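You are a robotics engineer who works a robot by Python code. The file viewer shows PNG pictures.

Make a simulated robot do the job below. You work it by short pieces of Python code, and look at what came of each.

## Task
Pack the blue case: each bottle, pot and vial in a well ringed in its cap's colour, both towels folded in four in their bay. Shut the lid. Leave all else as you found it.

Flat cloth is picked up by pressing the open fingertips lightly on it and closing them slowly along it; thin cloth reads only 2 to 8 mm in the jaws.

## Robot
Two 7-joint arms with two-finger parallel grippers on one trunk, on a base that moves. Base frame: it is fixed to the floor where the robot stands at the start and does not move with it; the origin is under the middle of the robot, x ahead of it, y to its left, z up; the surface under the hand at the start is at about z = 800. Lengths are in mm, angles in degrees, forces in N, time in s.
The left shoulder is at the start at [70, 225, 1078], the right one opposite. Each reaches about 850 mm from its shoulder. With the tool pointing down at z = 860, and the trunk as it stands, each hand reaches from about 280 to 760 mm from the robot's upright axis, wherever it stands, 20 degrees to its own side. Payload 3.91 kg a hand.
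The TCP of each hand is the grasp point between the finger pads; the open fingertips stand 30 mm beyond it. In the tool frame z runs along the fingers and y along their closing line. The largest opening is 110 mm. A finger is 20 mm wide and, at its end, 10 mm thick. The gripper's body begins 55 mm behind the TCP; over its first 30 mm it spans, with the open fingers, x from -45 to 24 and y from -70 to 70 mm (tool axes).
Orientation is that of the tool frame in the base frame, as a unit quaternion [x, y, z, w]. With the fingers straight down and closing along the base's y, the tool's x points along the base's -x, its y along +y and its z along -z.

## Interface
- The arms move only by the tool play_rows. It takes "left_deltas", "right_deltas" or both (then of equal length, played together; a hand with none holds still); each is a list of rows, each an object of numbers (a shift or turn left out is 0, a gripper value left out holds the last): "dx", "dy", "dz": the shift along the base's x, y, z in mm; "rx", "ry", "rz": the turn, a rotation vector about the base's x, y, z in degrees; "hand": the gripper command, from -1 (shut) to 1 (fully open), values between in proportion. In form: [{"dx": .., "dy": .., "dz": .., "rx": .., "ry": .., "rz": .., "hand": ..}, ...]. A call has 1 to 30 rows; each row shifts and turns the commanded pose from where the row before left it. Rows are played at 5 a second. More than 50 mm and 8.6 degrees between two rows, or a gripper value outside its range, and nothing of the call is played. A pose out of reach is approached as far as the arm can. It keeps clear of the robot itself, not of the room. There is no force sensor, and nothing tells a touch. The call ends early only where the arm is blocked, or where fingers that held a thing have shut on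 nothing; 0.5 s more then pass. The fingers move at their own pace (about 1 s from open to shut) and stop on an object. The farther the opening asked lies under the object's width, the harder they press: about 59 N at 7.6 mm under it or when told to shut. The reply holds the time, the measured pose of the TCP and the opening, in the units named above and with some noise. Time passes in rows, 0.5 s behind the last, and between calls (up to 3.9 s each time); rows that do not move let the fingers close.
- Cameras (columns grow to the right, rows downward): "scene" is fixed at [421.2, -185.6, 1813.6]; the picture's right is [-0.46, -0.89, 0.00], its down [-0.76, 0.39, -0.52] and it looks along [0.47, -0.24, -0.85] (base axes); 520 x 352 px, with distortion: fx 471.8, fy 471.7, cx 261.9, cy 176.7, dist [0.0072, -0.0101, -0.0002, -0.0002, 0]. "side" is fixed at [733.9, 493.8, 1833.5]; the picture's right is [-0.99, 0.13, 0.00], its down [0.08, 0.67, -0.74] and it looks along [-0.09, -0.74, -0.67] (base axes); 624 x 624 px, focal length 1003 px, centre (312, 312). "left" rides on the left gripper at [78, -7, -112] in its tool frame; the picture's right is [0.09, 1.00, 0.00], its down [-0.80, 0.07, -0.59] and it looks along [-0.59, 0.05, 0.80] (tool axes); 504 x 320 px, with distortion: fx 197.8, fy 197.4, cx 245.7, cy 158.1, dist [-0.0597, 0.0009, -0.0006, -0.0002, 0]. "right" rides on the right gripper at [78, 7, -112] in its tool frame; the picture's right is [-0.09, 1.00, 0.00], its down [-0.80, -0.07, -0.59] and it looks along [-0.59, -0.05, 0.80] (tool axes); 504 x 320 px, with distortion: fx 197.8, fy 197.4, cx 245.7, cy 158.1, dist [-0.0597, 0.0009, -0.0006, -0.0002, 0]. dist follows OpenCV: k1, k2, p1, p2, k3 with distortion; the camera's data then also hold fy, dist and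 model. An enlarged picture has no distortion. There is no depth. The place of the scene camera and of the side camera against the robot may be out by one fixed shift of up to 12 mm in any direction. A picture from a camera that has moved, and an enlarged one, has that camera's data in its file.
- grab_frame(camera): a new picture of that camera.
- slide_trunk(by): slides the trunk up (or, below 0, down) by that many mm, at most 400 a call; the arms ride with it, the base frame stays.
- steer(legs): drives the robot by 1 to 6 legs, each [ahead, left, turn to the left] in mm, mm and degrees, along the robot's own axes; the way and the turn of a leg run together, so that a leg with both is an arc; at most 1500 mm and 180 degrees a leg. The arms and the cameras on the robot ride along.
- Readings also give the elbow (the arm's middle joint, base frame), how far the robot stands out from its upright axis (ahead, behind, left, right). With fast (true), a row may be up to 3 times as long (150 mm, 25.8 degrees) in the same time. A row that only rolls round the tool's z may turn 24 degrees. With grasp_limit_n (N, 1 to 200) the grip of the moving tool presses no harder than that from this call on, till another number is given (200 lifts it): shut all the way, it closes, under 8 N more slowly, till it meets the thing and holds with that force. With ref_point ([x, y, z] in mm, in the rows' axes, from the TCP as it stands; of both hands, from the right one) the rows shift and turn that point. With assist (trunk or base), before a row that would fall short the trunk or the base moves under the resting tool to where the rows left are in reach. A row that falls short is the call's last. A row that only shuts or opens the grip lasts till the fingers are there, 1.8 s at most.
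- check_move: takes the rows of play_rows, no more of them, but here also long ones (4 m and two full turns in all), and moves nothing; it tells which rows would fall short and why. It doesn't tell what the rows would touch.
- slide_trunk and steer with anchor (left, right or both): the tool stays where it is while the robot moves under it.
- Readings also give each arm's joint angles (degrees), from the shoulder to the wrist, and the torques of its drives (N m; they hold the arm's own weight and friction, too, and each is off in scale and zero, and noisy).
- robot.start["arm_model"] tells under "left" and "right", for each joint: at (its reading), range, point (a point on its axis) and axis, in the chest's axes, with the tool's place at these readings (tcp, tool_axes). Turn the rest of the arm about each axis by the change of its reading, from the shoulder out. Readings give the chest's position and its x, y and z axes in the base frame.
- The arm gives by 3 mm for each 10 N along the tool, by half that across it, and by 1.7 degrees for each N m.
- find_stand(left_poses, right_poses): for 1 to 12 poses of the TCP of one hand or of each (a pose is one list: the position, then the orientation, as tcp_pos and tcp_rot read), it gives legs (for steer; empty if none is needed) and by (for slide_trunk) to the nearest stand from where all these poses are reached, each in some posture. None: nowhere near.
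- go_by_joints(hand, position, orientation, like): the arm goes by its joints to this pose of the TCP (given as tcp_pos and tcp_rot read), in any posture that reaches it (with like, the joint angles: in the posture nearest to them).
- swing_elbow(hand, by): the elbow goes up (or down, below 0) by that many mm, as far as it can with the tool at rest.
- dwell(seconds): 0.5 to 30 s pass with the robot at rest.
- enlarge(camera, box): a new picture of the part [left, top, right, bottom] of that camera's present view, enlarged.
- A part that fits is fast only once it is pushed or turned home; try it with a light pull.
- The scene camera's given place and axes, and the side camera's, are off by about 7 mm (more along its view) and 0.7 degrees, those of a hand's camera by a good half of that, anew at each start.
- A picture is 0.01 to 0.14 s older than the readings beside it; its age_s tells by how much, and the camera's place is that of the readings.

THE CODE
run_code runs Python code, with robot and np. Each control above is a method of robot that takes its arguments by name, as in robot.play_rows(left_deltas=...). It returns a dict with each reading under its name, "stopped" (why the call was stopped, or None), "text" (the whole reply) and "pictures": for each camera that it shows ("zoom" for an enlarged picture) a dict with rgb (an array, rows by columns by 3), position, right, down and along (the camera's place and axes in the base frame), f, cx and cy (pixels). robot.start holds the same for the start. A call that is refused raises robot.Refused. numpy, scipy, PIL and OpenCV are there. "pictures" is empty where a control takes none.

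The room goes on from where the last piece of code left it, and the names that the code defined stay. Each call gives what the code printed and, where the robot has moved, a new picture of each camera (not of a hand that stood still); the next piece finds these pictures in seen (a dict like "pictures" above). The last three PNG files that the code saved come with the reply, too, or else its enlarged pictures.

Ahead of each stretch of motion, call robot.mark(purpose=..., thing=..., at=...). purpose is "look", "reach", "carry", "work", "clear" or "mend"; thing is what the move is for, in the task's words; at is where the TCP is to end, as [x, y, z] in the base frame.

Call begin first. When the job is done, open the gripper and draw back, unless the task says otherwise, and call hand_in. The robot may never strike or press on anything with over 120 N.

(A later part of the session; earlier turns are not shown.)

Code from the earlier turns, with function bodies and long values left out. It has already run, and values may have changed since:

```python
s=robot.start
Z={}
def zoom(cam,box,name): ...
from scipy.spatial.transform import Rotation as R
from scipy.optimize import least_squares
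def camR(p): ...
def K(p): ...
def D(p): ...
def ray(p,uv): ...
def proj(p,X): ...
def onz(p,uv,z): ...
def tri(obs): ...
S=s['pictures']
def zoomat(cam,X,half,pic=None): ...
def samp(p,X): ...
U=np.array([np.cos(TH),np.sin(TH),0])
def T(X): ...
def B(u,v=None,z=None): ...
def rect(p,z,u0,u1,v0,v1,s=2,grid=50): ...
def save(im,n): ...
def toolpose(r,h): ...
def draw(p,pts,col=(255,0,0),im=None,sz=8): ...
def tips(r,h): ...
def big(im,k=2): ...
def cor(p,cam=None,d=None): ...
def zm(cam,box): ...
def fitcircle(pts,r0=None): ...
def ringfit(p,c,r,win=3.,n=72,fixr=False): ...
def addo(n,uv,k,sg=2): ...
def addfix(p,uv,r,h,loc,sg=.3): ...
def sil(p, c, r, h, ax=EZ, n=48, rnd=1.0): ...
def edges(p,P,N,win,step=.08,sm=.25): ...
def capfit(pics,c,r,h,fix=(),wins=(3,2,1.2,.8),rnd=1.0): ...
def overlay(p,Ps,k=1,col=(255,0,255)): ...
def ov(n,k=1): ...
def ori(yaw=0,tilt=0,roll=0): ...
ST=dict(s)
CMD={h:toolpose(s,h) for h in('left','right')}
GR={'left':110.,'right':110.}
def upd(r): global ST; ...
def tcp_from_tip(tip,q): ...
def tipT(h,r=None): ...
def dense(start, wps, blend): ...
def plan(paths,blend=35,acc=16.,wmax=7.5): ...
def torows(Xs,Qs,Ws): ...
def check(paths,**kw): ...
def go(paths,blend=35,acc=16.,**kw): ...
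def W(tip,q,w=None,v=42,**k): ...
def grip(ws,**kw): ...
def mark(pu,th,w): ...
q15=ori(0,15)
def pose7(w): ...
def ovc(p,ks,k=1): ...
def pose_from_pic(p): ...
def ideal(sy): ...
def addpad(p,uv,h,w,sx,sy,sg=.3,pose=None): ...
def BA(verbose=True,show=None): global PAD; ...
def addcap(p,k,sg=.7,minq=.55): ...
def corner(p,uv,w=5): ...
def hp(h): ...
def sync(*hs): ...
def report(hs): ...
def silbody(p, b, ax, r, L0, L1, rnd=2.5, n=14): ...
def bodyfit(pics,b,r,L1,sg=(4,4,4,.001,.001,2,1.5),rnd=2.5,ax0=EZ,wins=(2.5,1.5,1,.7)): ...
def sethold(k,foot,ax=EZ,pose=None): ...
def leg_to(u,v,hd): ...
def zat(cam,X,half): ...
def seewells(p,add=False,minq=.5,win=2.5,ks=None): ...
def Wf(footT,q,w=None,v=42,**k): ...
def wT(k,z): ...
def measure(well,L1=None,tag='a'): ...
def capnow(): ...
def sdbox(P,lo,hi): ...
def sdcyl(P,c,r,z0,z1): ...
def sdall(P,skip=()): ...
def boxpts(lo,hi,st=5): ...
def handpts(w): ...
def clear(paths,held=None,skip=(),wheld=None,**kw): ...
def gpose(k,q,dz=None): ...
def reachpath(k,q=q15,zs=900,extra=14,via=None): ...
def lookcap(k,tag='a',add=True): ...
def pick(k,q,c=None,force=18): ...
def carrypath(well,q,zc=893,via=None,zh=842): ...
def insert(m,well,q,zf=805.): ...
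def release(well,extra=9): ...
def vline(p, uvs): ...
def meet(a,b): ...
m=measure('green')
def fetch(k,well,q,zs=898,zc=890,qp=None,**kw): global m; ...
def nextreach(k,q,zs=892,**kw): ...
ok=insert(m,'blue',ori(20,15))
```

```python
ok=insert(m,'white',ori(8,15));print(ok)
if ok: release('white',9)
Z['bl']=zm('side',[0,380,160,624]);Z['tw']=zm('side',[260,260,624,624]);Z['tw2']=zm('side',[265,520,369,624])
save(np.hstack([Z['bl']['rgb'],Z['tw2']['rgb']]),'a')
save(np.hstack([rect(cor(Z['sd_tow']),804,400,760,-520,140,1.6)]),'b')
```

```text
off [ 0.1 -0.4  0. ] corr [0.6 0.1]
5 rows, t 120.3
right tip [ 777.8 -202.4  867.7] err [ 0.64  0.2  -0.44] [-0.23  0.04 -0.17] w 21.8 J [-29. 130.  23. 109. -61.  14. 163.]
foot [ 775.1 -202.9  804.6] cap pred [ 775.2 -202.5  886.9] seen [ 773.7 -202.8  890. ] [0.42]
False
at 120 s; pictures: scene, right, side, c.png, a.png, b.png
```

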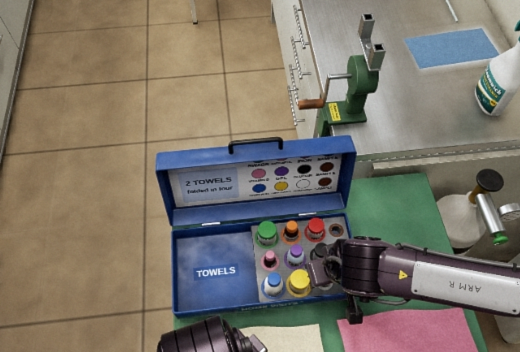

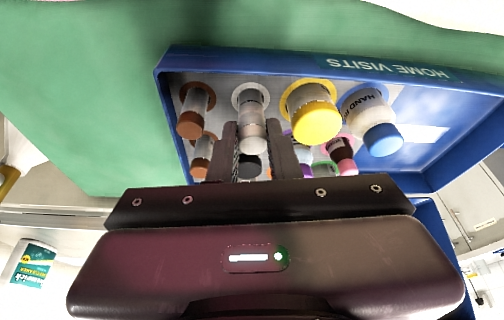

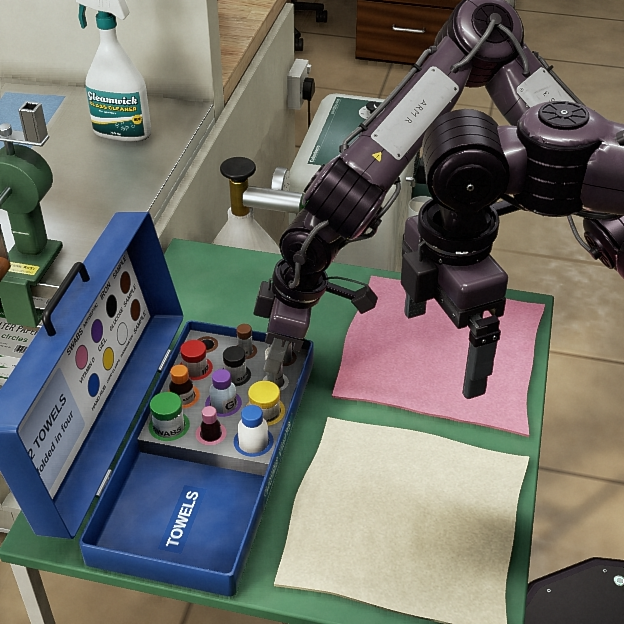

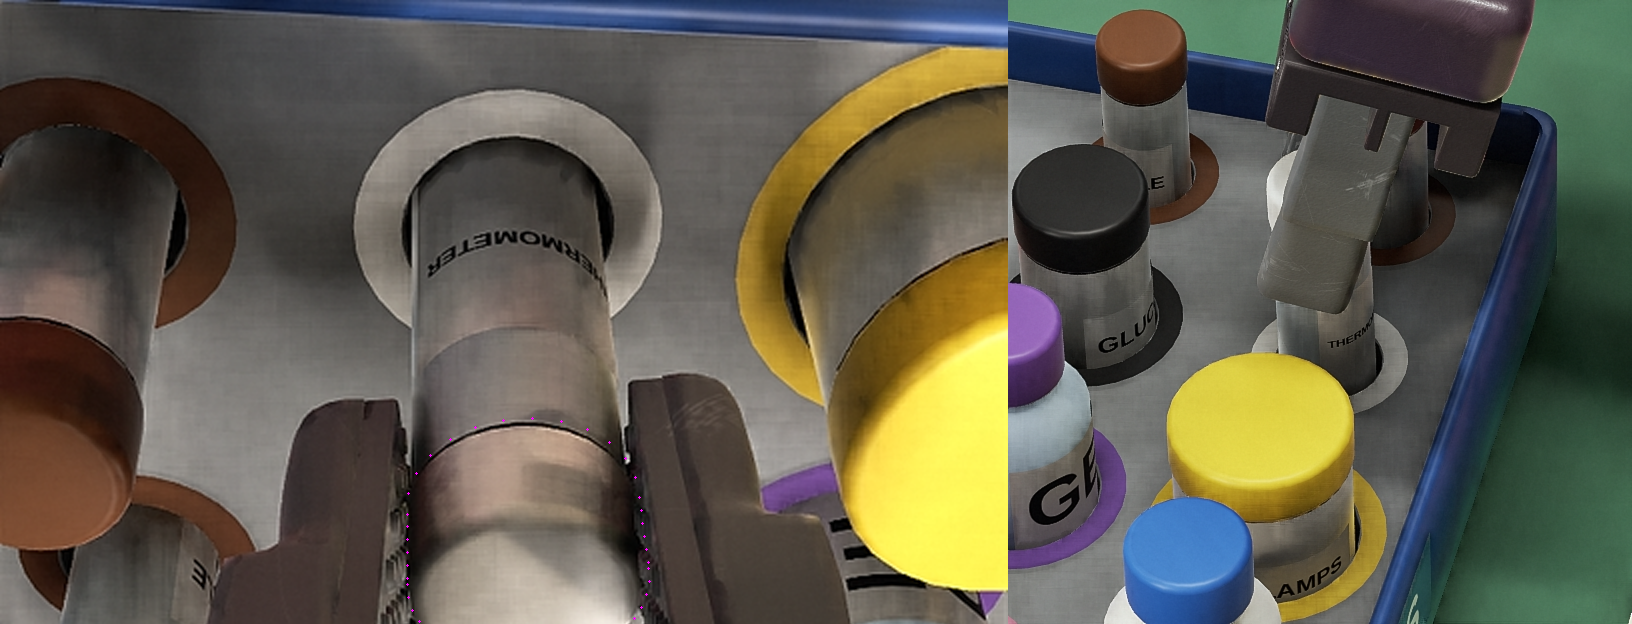

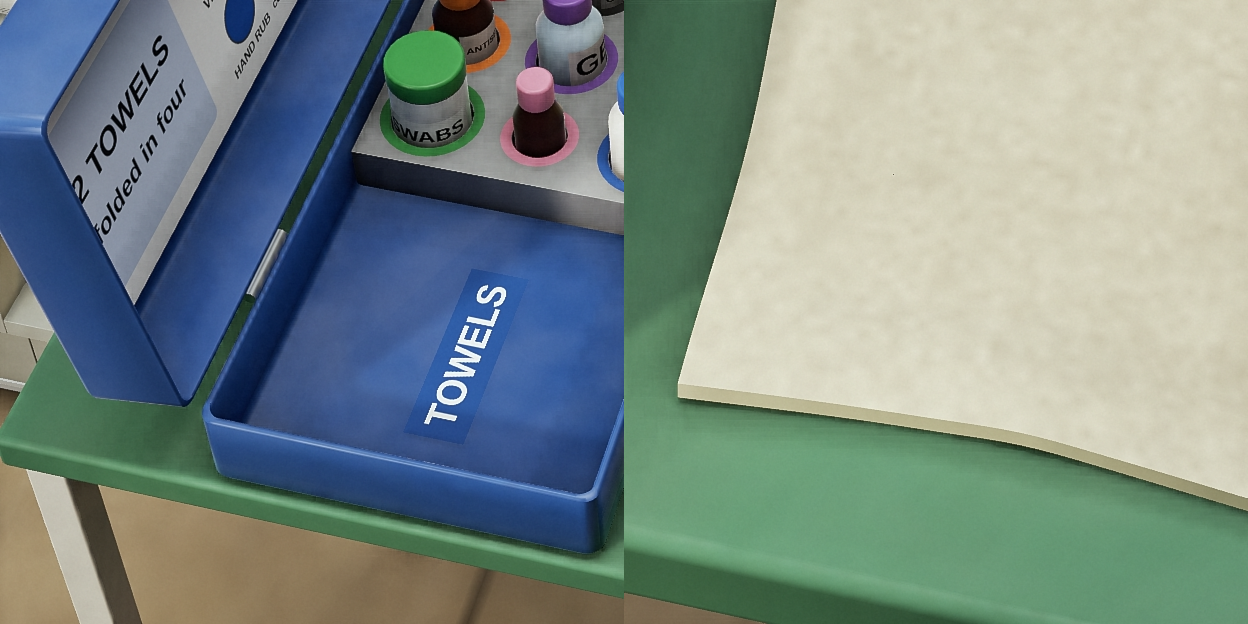

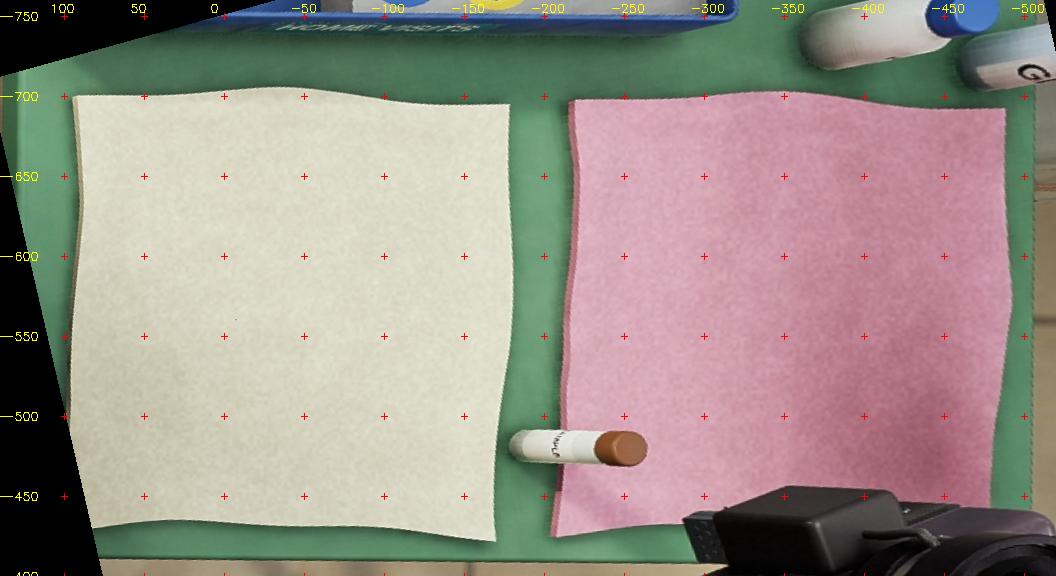

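```python
release('white',9)
t=tipT('right');q_=CMD['right'][1]
pa={'right':[W([t[0],t[1],912],q_,GR['right'],v=30,b=18),W([690,-185,945],ori(50,4),50)]}
clear(pa);mark('clear','white-capped vial',pa['right'][-1]);go(pa)
Z['done1']=zm('side',[130,300,330,480]);Z['done2']=zm('scene',[240,205,370,310])
save(np.hstack([Z['done1']['rgb'],np.pad(Z['done2']['rgb'],((0,624-353),(0,0),(0,0)))]),'a')
mark('reach','pink towel',W([470,-457,803],ori(90,0)))
lg=leg_to(150,-190,0);print(lg)
r=upd(robot.steer(legs=[lg]));print(r['text']);print(T([*r['robot x, y, heading'][:2],0]))
sync('right','left');report(['right','left'])
```

```text
right tip [ 777.  -202.2  867.6] err [-0.08  0.45 -0.56] [-0.23  0.11 -0.15] w 31.9 J [-29. 130.  23. 109. -61.  14. 163.]
clear: [((4.2, 0.0), ('fing', 'white')), ((8.2, 0.0), ('fing', 'yellow')), ((11.7, 1.0), ('fing', 'brown1'))]
10 rows, t 123.8
right tip [ 690.7 -185.   945.6] err [ 0.76 -0.16  0.56] [0.3  0.07 0.17] w 50.8 J [-16. 135.  25. 114. -67.  37. 125.]
[0.6862807669356643, 3.7706348775228187, -35.5]
time: 126.0
left_tcp_pos: [470.4, -431.5, 1177.8]
left_tcp_rot: [0.171, 0.985, 0.002, -0.001]
left_gripper_width: 110.0
left_joint angles: [167.4, -10.0, -140.9, 75.6, -17.1, 88.3, -156.8]
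left_joint torques: [9.82, 7.87, 0.21, -8.82, -0.12, 0.08, 0.06]
left_elbow: [269.0, -131.0, 1360.0]
right_tcp_pos: [385.6, -669.9, 976.0]
right_tcp_rot: [0.047, 0.998, 0.001, 0.036]
right_gripper_width: 50.8
right_joint angles: [-16.5, 135.0, 25.4, 113.6, -67.3, 37.2, 125.4]
right_joint torques: [10.61, 6.93, 5.17, -4.61, 0.0, -0.11, -0.03]
right_elbow: [68.0, -687.0, 1281.0]
trunk travel left (down, up): [-572.0, 368.0]
robot x, y, heading: [73.5, -229.9, -19.9]
stands out: [490.0, 260.0, 290.0, 510.0]
chest position: [77.3, -233.5, 1076.7]
chest axes: [[0.9403, -0.3402, -0.0034], [0.3402, 0.9403, 0.0014], [0.0027, -0.0025, 1.0]]
[ 149.7 -189.3    0. ]
right tip [ 598.5 -490.7  945.8] err [0. 0. 0.] [0. 0. 0.] w 50.8 J [-16. 135.  25. 114. -67.  37. 125.]
left tip [ 592.  -239.  1146.8] err [0. 0. 0.] [0. 0. 0.] w 110.0 J [ 167.  -10. -141.   76.  -17.   88. -157.]
at 126 s; pictures: scene, right, left, side, a.png
```

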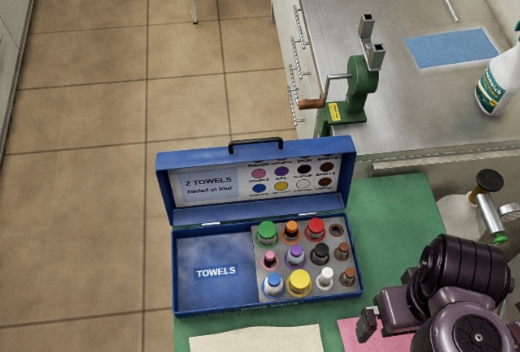

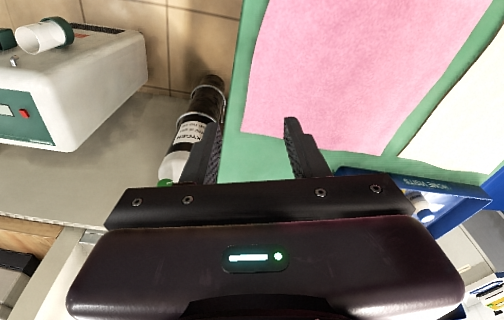

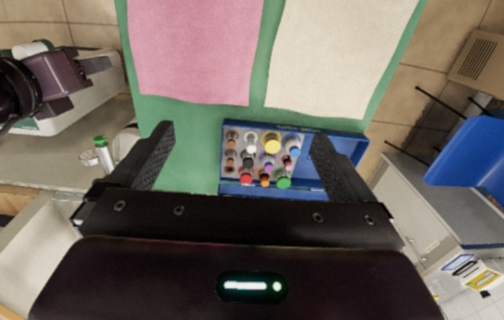

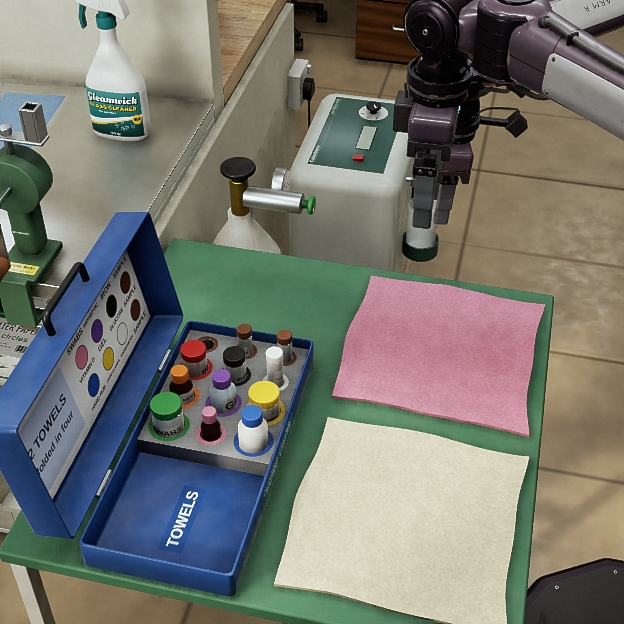

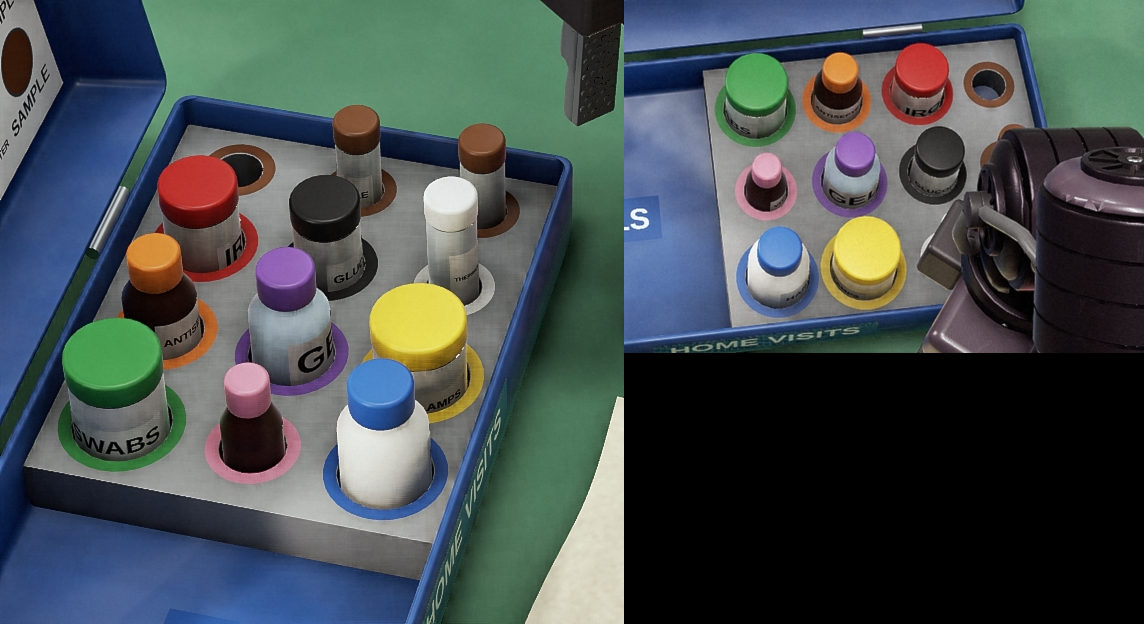

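```python
Z['tw']=zm('side',[260,260,624,624])
save(rect(cor(Z['tw']),804,390,760,-520,140,1.7),'a')
save(np.vstack([np.hstack([zm('side',[0,0,312,312])['rgb'],zm('side',[280,0,600,300])['rgb']]),np.pad(np.hstack([zm('scene',[270,0,520,170])['rgb'],zm('scene',[380,140,520,330])['rgb']]),((0,0),(0,208),(0,0)))]),'b')
qL=ori(-90,0);qR=ori(90,0)
def foldpaths(pl,pr,dl,dr,h=60,z0=802,z1=814,n=7,w=None,t0=0):
    out={}
    for hn,p,d,q in(('left',pl,dl,qL),('right',pr,dr,qR)):
        if p is None: continue
        out[hn]=[W([p[0]+d[0]*(1-np.cos(a))/2,p[1]+d[1]*(1-np.cos(a))/2,z0+(z1-z0)*a/np.pi+h*np.sin(a)],q,w,v=16,b=20) for a in np.linspace(0,np.pi,n+1)[1:] if a>t0]
    return out
pa={'left':[W([520,-232,960],ori(-50,0),70),W([460,-232,830],qL,50),W([460,-232,802],qL,50)],'right':[W([520,-465,900],ori(55,0),50),W([460,-457,830],qR,50),W([460,-457,802],qR,50)]}
f=foldpaths((480,-232),(480,-457),(165,-7),(165,-7))
check(pa);check({h:pa[h]+f[h] for h in pa})
```

```text
16 rows: left hand would fall short: row 6, 7, 8, 9, 10, 11, 12, 13, 14, 15, 16 (row 6: joint 1, 7 at its end (1 is at the shoulder); short by 10.0 mm and 3.0 degrees; another posture of the arm reaches the last pose; with assist the robot looks for a place from which the rows are in reach)
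30 rows: left hand would fall short: row 6, 7, 8, 9, 10, 11, 12, 13, 14, 15, 16, 17, 18, 19, 20, 21, 22, 23, 24, 25, 26, 27, 28, 29, 30 (row 6: joint 1, 7 at its end (1 is at the shoulder); short by 10.0 mm and 3.0 degrees; another posture of the arm reaches the last pose; with assist the robot looks for a place from which the rows are in reach)
at 126 s; pictures: scene, side, a.png, b.png
```

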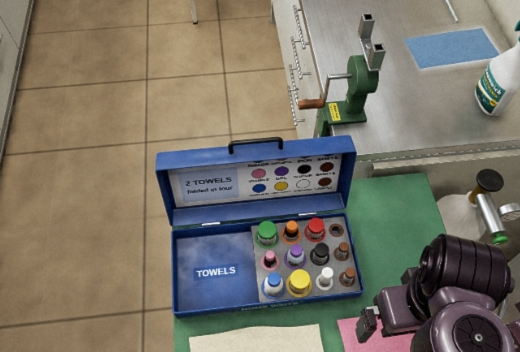

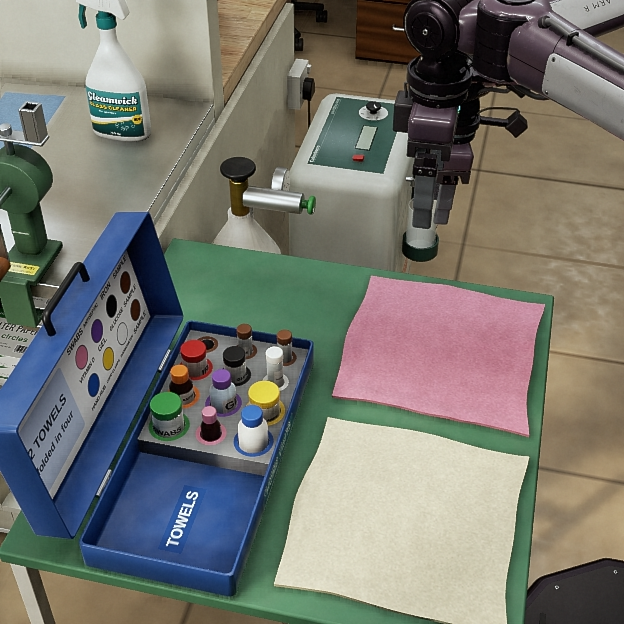

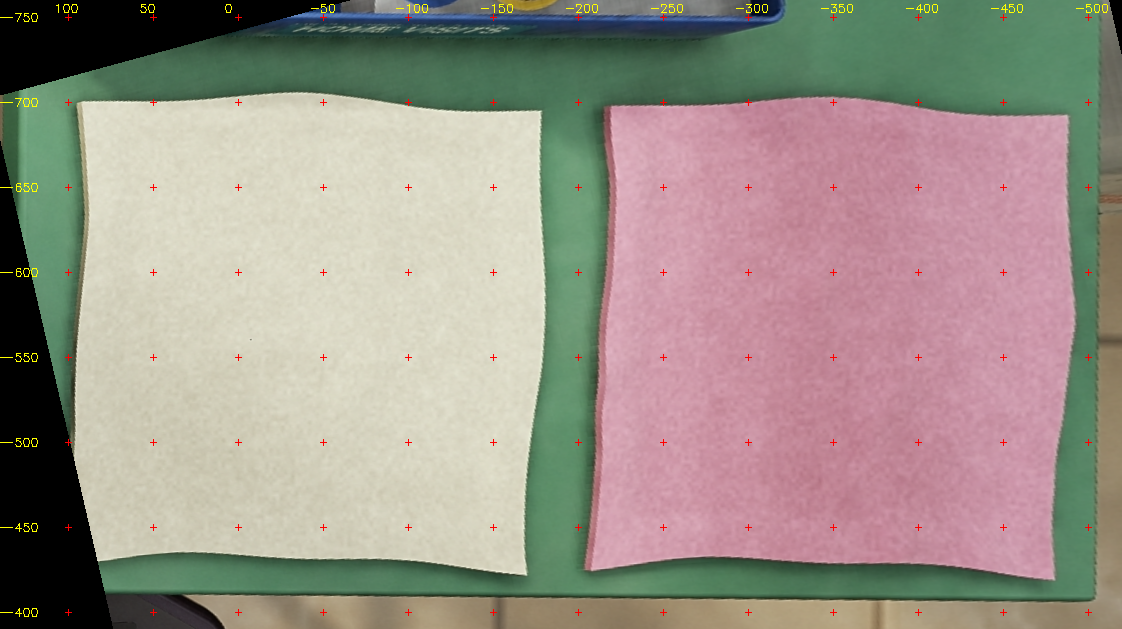

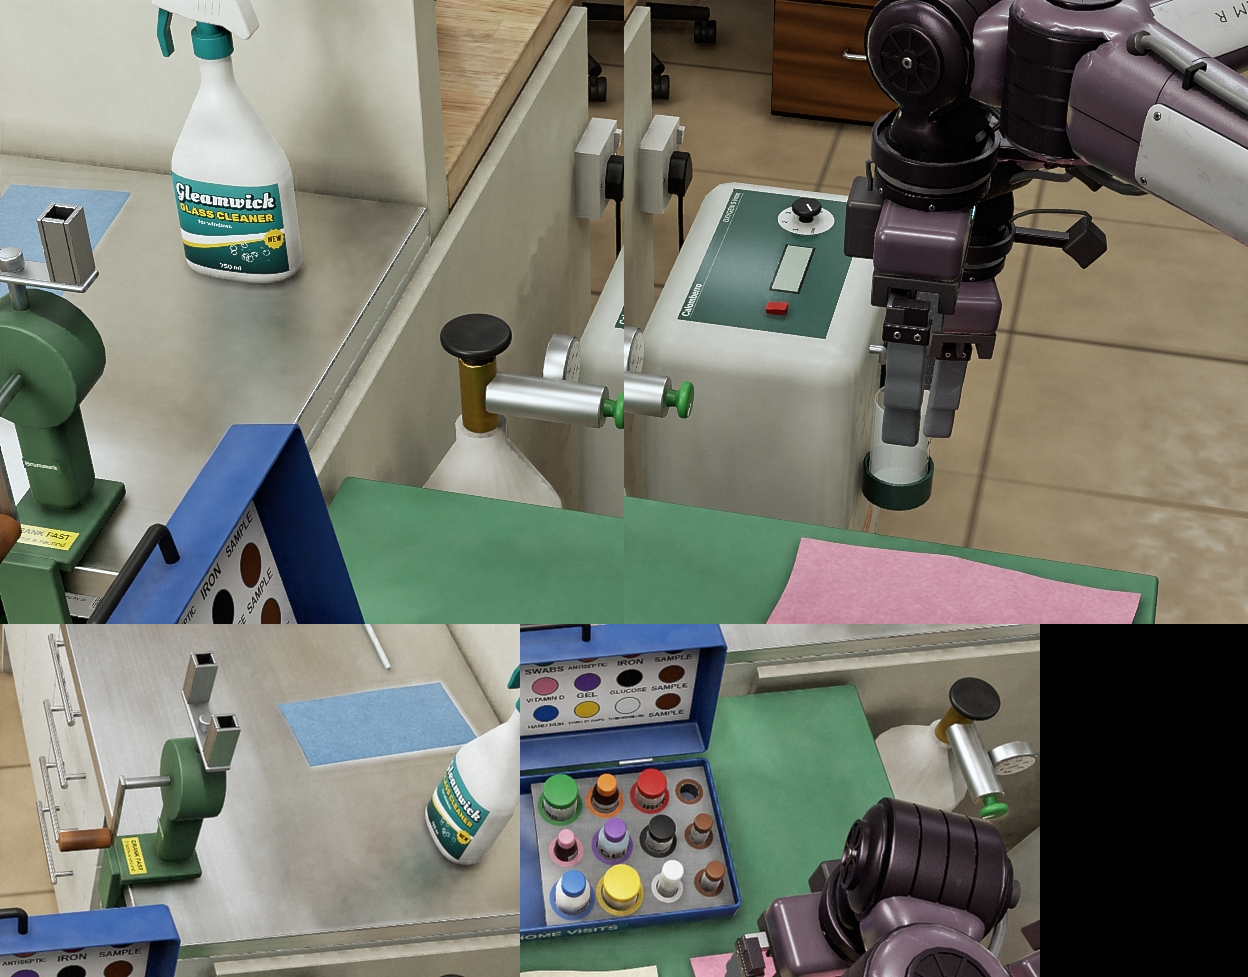

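```python
AM=s['arm_model']
def fk(h,j,full=False):
    m_=AM[h];Rr=np.eye(3);t=np.zeros(3);pts=[];axs=[]
    for i in range(7):
        p=np.array(m_['point'][i]);a=np.array(m_['axis'][i]);a=a/np.linalg.norm(a);pts.append(Rr@p+t);axs.append(Rr@a)
        Ri=R.from_rotvec(a*np.radians(j[i]-m_['at'][i])).as_matrix();t=t+Rr@(p-Ri@p);Rr=Rr@Ri
    C=np.array(ST['chest axes']).T;c=np.array(ST['chest position'])
    P=C@(Rr@m_['tcp']+t)+c;Q=R.from_matrix(C@Rr@np.array(m_['tool_axes']).T)
    return (P,Q,np.array(pts)@C.T+c) if full else (P,Q)
def ik(h,p,q,j0,wj=.02,mar=3):
    lo,hi=np.array(AM[h]['range']).T;j0=np.clip(j0,lo+mar+.01,hi-mar-.01)
    def f(j):
        P,Q=fk(h,j);return np.r_[P-p,np.degrees((Q*q.inv()).as_rotvec())*4,(j-j0)*wj]
    r=least_squares(f,j0,bounds=(lo+mar,hi-mar),max_nfev=60);return r.x,np.linalg.norm(r.fun[:6])
for h in('left','right'):
    P,Q=fk(h,ST[h+'_joint angles']);print(h,P-CMD[h][0],np.degrees((Q*CMD[h][1].inv()).magnitude()))
rng=np.random.default_rng(0)
def postures(h,w,n=60):
    lo,hi=np.array(AM[h]['range']).T;out=[]
    for i in range(n):
        j,e=ik(h,w['p'],w['q'],rng.uniform(lo,hi),wj=.003)
        if e<1 and not any(np.abs(j-o).max()<22 for o in out): out.append(j)
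    for j in sorted(out,key=lambda j:j[0]): print(j.round(),'margin',np.minimum(j-lo,hi-j).min().round(),'elbow',T(fk(h,j,True)[2][3]).round())
    return out
for nm,w in[('L pink near yaw-90',W([460,-232,802],qL)),('L pink near yaw+90',W([460,-232,802],qR)),('L cream near yaw-90',W([460,75,802],qL)),('L bay',W([835,25,815],ori(0,10)))]:
    print(nm);postures('left',w,40)
print('R');postures('right',W([460,-457,802],qR),30);print('R cream');postures('right',W([460,-150,802],qR),30)
```

```text
left [-2.4  4.   2.6] 0.197281765937638
right [-2.1  3.   2.3] 0.12009102850957813
L pink near yaw-90
[102.   5. -96. 114. -81.   9. 108.] margin 3.0 elbow [ 513.   47. 1137.]
[ 144.  -10. -126.  120.  -27.   27.  127.] margin 13.0 elbow [ 402.  -28. 1306.]
L pink near yaw+90
[ 110.    4. -102.  115.  -72.   13.  -69.] margin 12.0 elbow [ 503.   42. 1174.]
[ 137.   -6. -122.  119.  -36.   26.  -57.] margin 17.0 elbow [ 427.   -9. 1288.]
[ 157.  -20. -134.  121.   -4.   29.  -44.] margin 3.0 elbow [ 342.  -78. 1326.]
L cream near yaw-90
[-38. 114.  37. 141. -73.  10.  66.] margin 3.0 elbow [ 309.  307. 1172.]
[ 129.   71. -127.  140.  -81.    8.   65.] margin 3.0 elbow [ 311.  316. 1138.]
L bay
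[  50.   -2.    1.   64.   -8. -105.    7.] margin 10.0 elbow [462.  30. 900.]
[  52.    0.  -10.   62.   28. -105.  -21.] margin 10.0 elbow [466.  38. 907.]
[  55.   -4.   13.   57.  -48. -106.   39.] margin 9.0 elbow [475.  26. 921.]
[  65.   -2.  -20.   39.   81. -105.  -68.] margin 3.0 elbow [497.  21. 966.]
[  99.   16. -107.   42.  -77.   12.  117.] margin 7.0 elbow [ 508.  107. 1114.]
[ 100.  -20.  112.   44.   75.   16. -117.] margin 3.0 elbow [ 504.  -45. 1121.]
[ 109.  -17.  136.   53.   59.   32. -131.] margin 6.0 elbow [ 498.  -36. 1160.]
R
R cream
[102.   7. -96. 116. -81.   9. 109.] margin 3.0 elbow [ 518. -428. 1137.]
at 126 s; pictures: none, as the robot has not moved
```

```python
qL=ori(90,0)
pa={'left':[W([520,-232,960],ori(55,0),70),W([458,-232,830],qL,50),W([458,-232,802],qL,50)],'right':[W([520,-465,900],ori(55,0),50),W([455,-457,830],qR,50),W([455,-457,802],qR,50)]}
f=foldpaths((480,-232),(480,-457),(165,-7),(165,-7))
check({h:pa[h]+f[h] for h in pa})
pb={'left':[W([520,-232,960],ori(55,0),70),W([458,78,850],qL,50),W([458,78,802],qL,50)],'right':[W([520,-465,900],ori(55,0),50),W([455,-147,850],qR,50),W([455,-147,802],qR,50)]}
f=foldpaths((480,78),(480,-147),(165,-7),(165,-7))
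check({h:pb[h]+f[h] for h in pb});
```

```text
30 rows: every row is in reach
33 rows: right hand would fall short: row 13, 14, 15, 16, 17, 18, 19, 20, 21, 22, 23, 24, 25, 26, 27, 28, 29, 30 (row 13: joint 1, 2, 5 at its end (1 is at the shoulder); short by 18.0 mm and 2.0 degrees; the last pose is in reach with the trunk moved by 50.0 mm; with assist the robot looks for a place from which the rows are in reach)
at 126 s; pictures: scene, side
```

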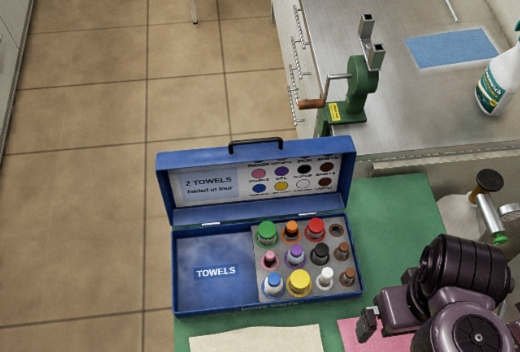

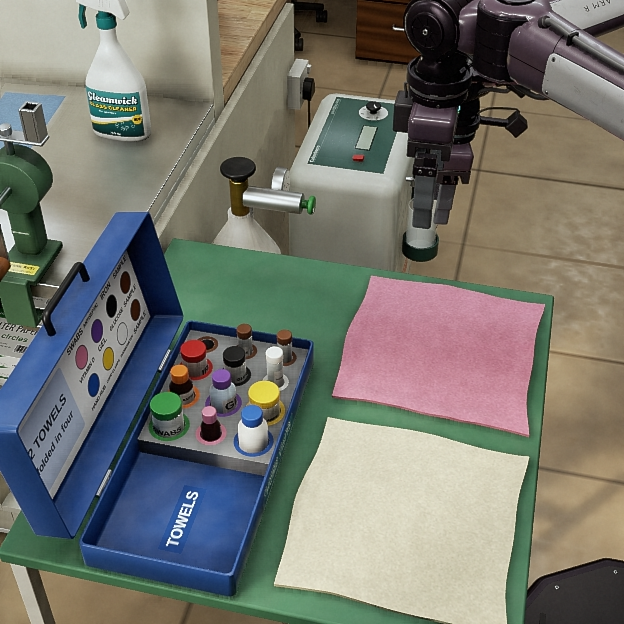

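```python
pa={'left':[W([520,-232,960],ori(55,0),70),W([462,-232,845],qL,50),W([462,-232,816],qL,50,v=22)],'right':[W([520,-468,890],ori(55,0),50),W([456,-457,845],qR,50),W([456,-457,816],qR,50,v=22)]}
mark('reach','pink towel',W([456,-457,803],qR));go(pa)
Z['pl']=zat('left',B(455,-228,808),70);Z['pr']=zat('right',B(450,-462,808),70);Z['ps']=zat('side',B(455,-228,815),55)
def gridpts(u0,u1,v0,v1,z,st=10): return np.array([B(a,b,z) for a in np.arange(u0,u1+1,st) for b in np.arange(v0,v1+1,st)])
save(big(np.vstack([Z['pl']['rgb'],Z['pr']['rgb']]),1.6),'a');save(draw(cor(Z['ps']),tips(ST,'left')),'b')
```

```text
16 rows, t 130.3
left tip [ 460.3 -230.8  816.9] err [-1.68  1.1   0.89] [ 0.28  0.07 -0.27] w 51.8 J [ 130.    0. -114.  119.  -50.   24.  -62.]
right tip [ 455.2 -457.5  816.1] err [-0.77 -0.65  0.12] [0.24 0.07 0.22] w 50.8 J [-23. 114.  26. 144. -73.  13.  66.]
at 130 s; pictures: scene, right, left, side, a.png, b.png
```

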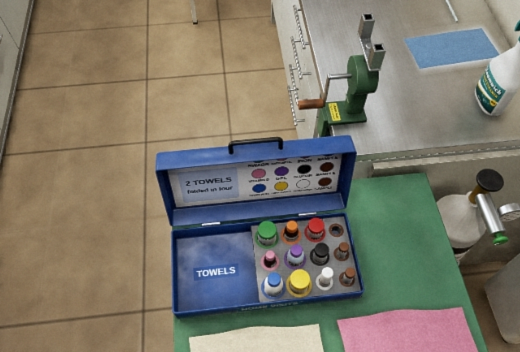

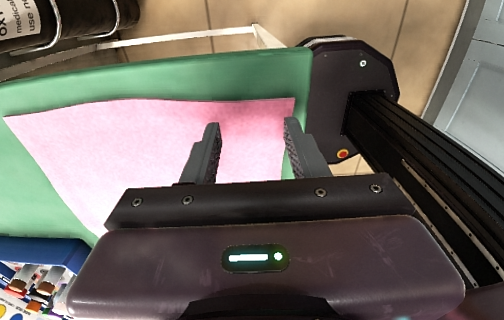

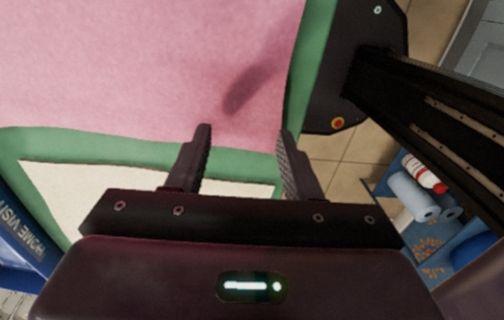

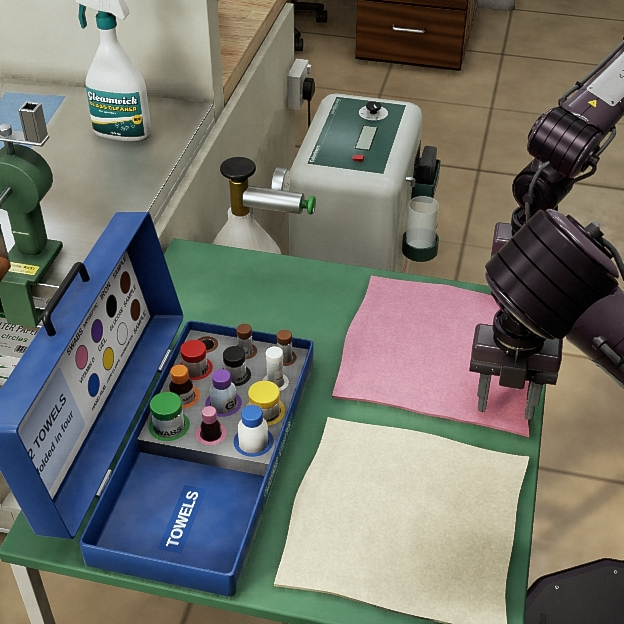

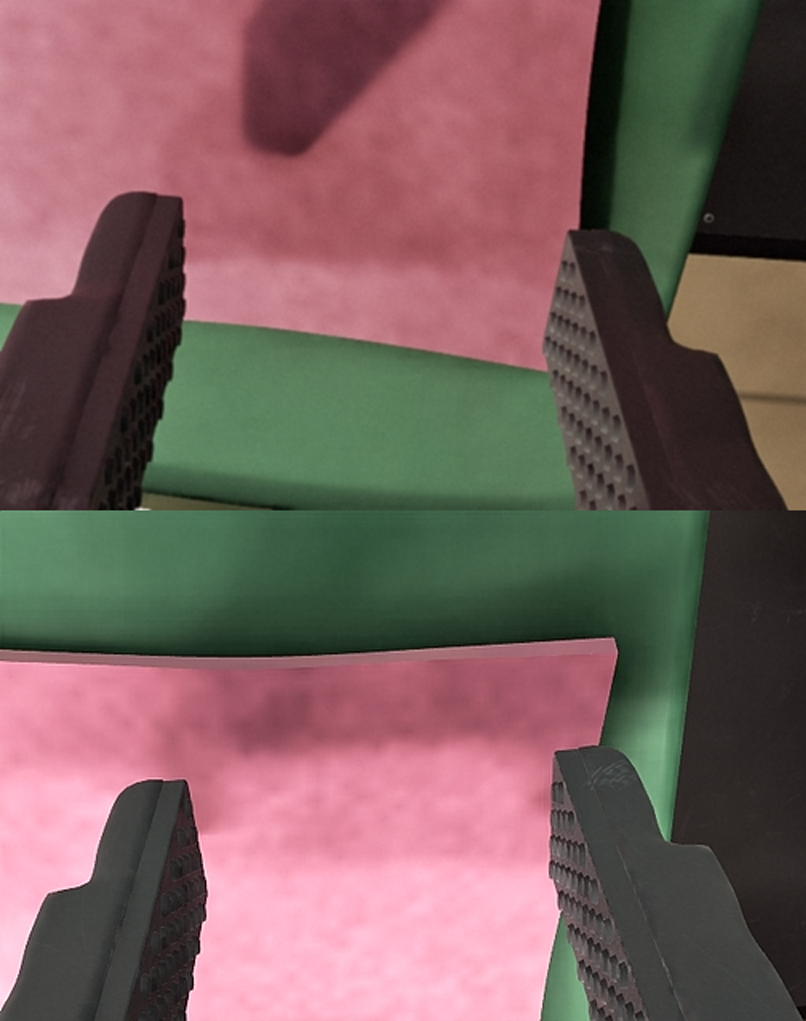

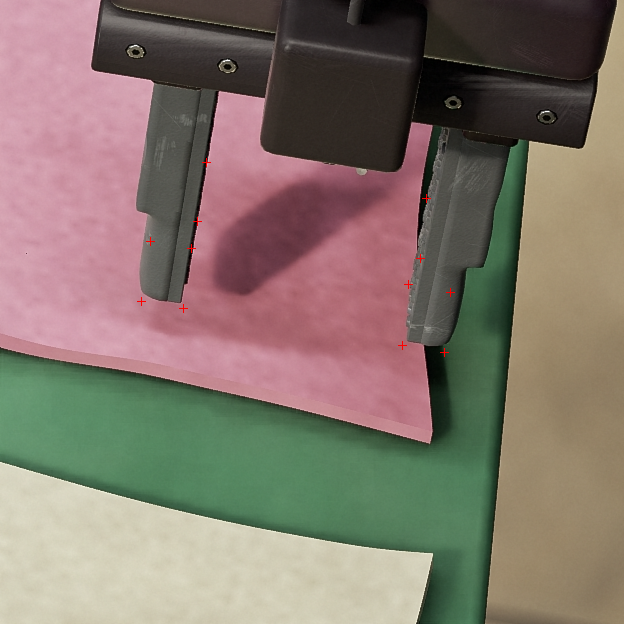

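```python
print(T(tri([(cor(Z['pr']),np.array((618,651-510.4))/1.6),(cor(S['side']),(544.5,303.5))])[0]),T(onz(cor(Z['pr']),np.array((613,638-510.4))/1.6,800.2)),T(onz(cor(Z['pr']),np.array((618,651-510.4))/1.6,804.2)))
tq0={h:np.array(ST[h+'_joint torques']) for h in('left','right')}
sync('left','right')
go({'left':[W([463,-232,801.3],qL,v=7)],'right':[W([457,-457,801.3],qR,v=7)]})
for h in tq0: print(h,np.array(ST[h+'_joint torques'])-tq0[h])
Z['pl']=zat('left',B(455,-228,808),70);Z['pr']=zat('right',B(450,-462,808),70);Z['ps']=zat('side',B(455,-228,815),55)
save(big(np.vstack([Z['pl']['rgb'],Z['pr']['rgb']]),1.6),'a');save(draw(cor(Z['ps']),tips(ST,'left')),'b')
```

```text
[ 419.8 -477.8  807.9] [ 418.4 -476.8  800.2] [ 418.4 -476.4  804.2]
3 rows, t 131.5
left tip [ 462.9 -231.9  802.6] err [-0.25  0.13  1.27] [-0.08 -0.23  0.24] w 49.0 J [ 128.   -1. -115.  119.  -50.   22.  -62.]
right tip [ 457.  -456.9  803.1] err [-0.14  0.35  1.79] [-0.4  -0.32 -0.27] w 48.2 J [-26. 115.  26. 144. -70.  10.  68.]
left [-0.7 -0.9 -0.3 -0.4  0.4 -0.1 -0. ]
right [-1.1  0.2 -0.7  0.3  0.3  0.1  0. ]
at 132 s; pictures: scene, right, left, side, a.png, b.png
```

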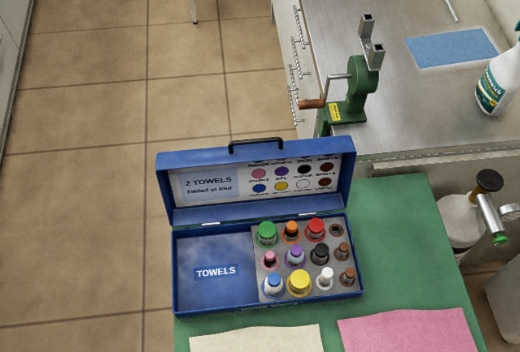

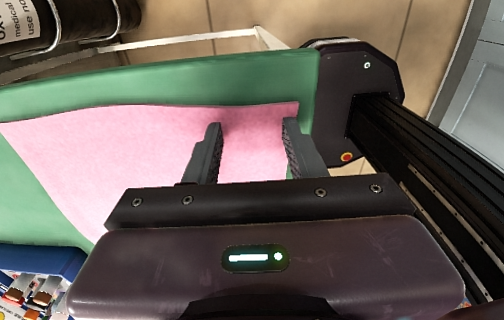

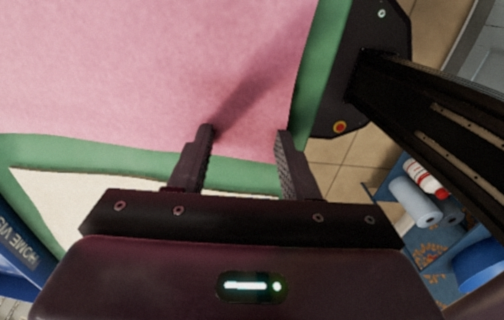

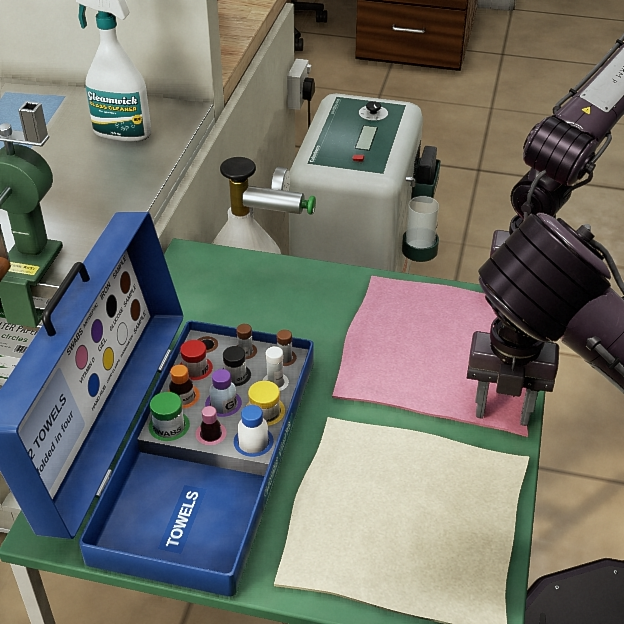

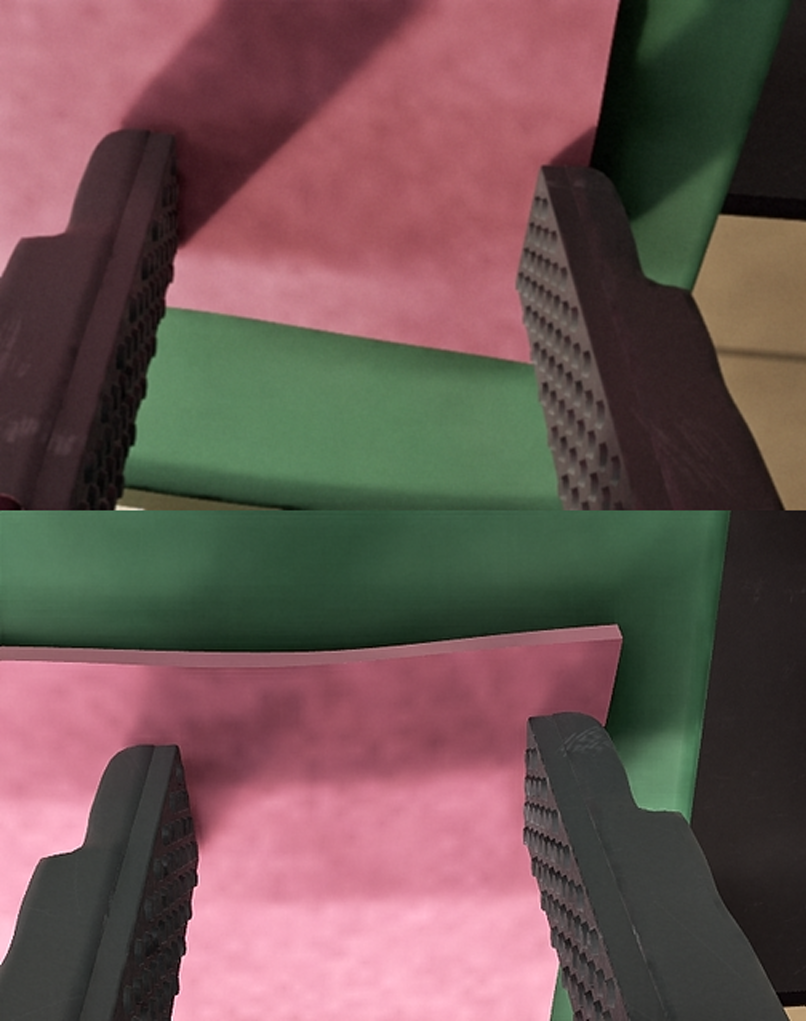

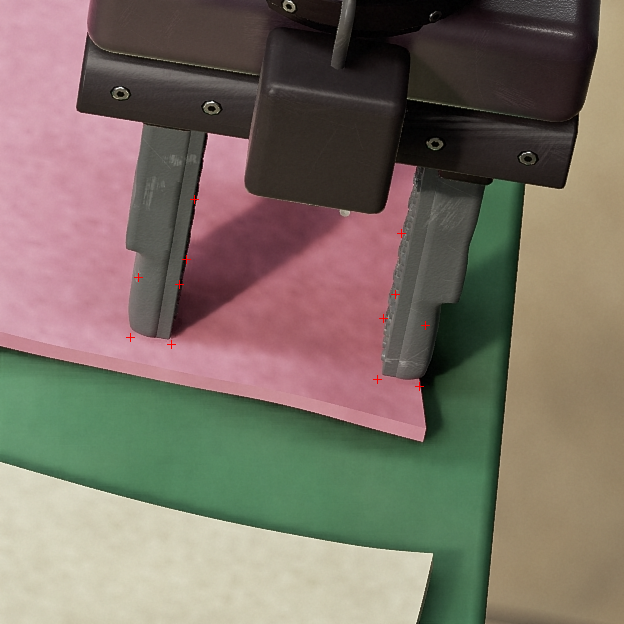

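```python
def closeslow(hs,ws,shift,dz=0,**kw):
    # ws: openings row by row; shift: table-frame direction per hand in which the hand follows its inner finger
    rows={}
    for h in hs:
        w0=GR[h];L=[]
        for i,w in enumerate(ws):
            d=B(np.array(shift[h],float)*(w0-max(w,8))/2 if w0>8 else np.zeros(3))+[0,0,dz/len(ws)];w0=max(w,8)
            L.append(dict(dx=float(d[0]),dy=float(d[1]),dz=float(d[2]),hand=float(w/55-1)));CMD[h]=(CMD[h][0]+d,CMD[h][1])
        rows[h+'_deltas']=L;GR[h]=float(ws[-1])
    r=upd(robot.play_rows(**rows,**kw))
    if r['stopped']: print('STOPPED',r['stopped'])
    report(hs);return r
def look2(half=70,sh=60):
    L=tipT('left');Rr=tipT('right')
    Z['pl']=zat('left',B(L+[0,0,5]),half);Z['pr']=zat('right',B(Rr+[0,0,5]),half);Z['ps']=zat('side',B(L+[0,0,10]),sh)
    save(np.hstack([np.vstack([Z['pl']['rgb'],Z['pr']['rgb']])[:624],Z['ps']['rgb']]),'a')
mark('work','pink towel',CMD['right'][0]+20*U)
sh={'left':[1,0,0],'right':[1,0,0]}
closeslow(['left','right'],[45,40,35,30,25],sh,grasp_limit_n=40);look2()
```

```text
left tip [ 472.7 -232.7  802.5] err [-2.88 -0.67  1.2 ] [-0.07 -0.07  0.13] w 24.1 J [ 128.   -1. -116.  117.  -49.   23.  -64.]
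right tip [ 467.3 -456.7  803.3] err [-1.99  0.47  1.99] [-0.42  0.31 -0.33] w 24.5 J [-29. 118.  27. 141. -69.  12.  67.]
at 133 s; pictures: scene, right, left, side, a.png
```

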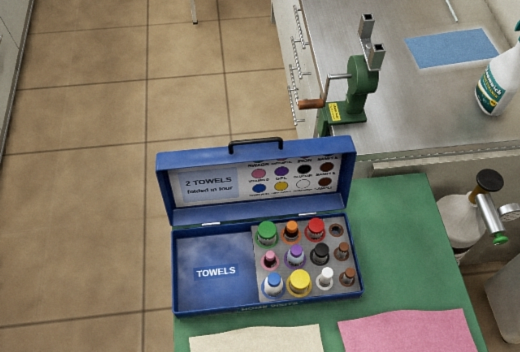

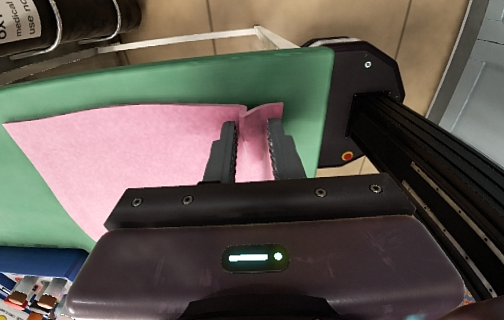

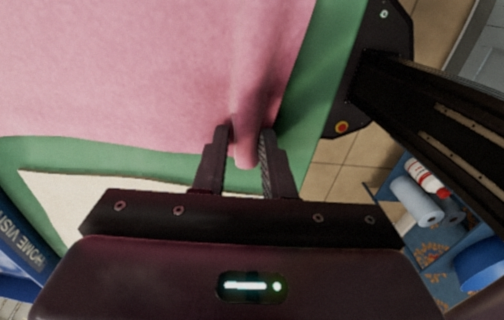

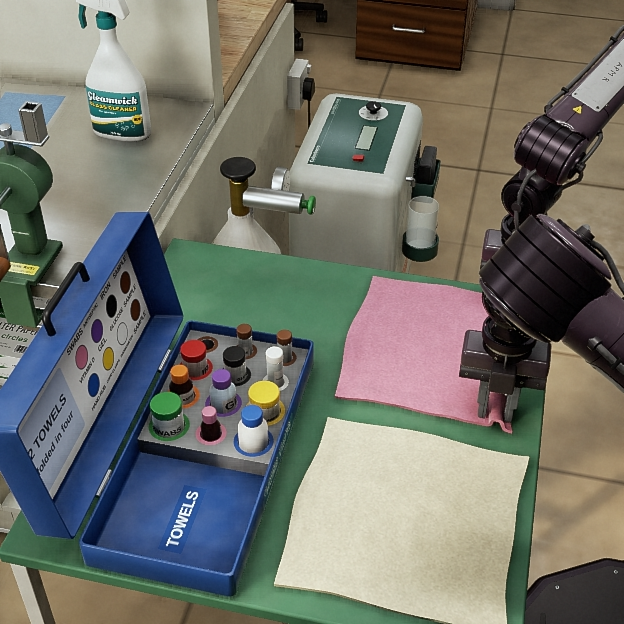

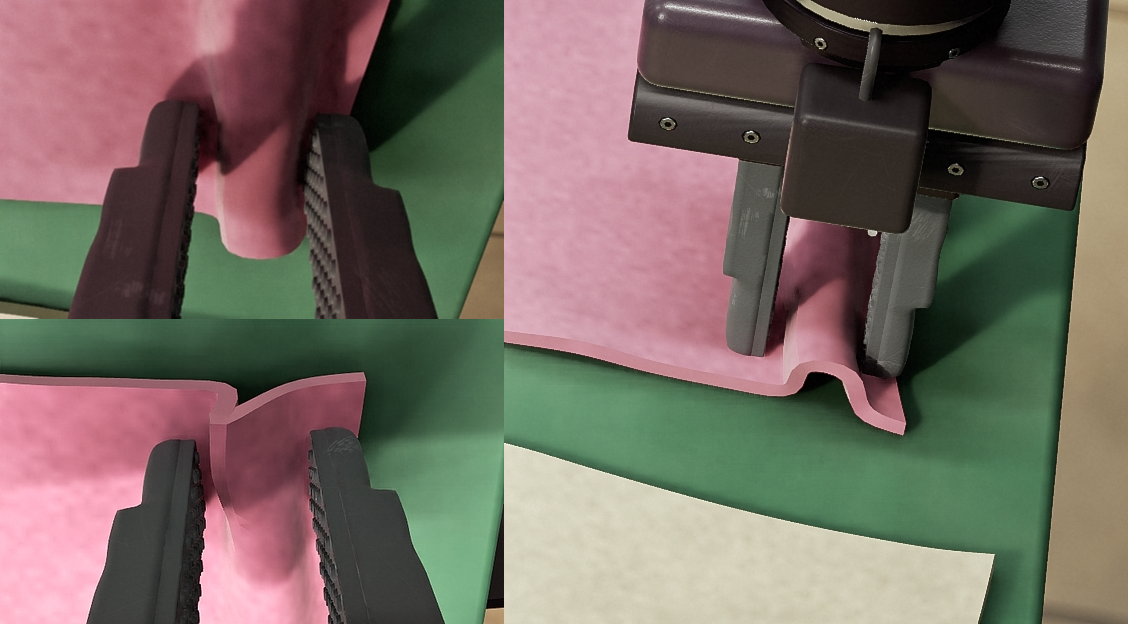

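```python
closeslow(['left','right'],[19,13,0,0],sh)
print(ST['left_gripper_width'],ST['right_gripper_width'])
L0=tipT('left');R0=tipT('right')
if min(ST['left_gripper_width'],ST['right_gripper_width'])>1.5:
    sync('left','right')
    mark('work','pink towel',W([660,-464,815],qR))
    go({'left':[W(L0+[2,0,12],qL,v=12),W(L0+[18,0,42],qL,v=16)],'right':[W(R0+[2,0,12],qR,v=12),W(R0+[18,0,42],qR,v=16)]})
look2(110,90)
```

```text
left tip [ 483.4 -233.3  803.2] err [-0.71 -1.21  1.9 ] [-0.2  -0.22  0.34] w 5.6 J [ 129.   -1. -118.  115.  -48.   24.  -64.]
right tip [ 477.8 -456.6  803.4] err [-0.14  0.47  2.13] [-0.12  0.08 -0.22] w 5.8 J [-29. 119.  27. 139. -68.  12.  66.]
5.6 5.8
5 rows, t 136.5
left tip [ 502.4 -232.4  844.8] err [ 0.71  0.49 -1.24] [-0.25  0.03 -0.11] w 5.6 J [ 133.    2. -116.  113.  -50.   30.  -68.]
right tip [ 496.3 -457.4  843.2] err [ 0.12 -0.52 -2.64] [-0.1   0.04 -0.27] w 4.9 J [-24. 121.  30. 136. -71.  20.  65.]
at 136 s; pictures: scene, right, left, side, a.png
```

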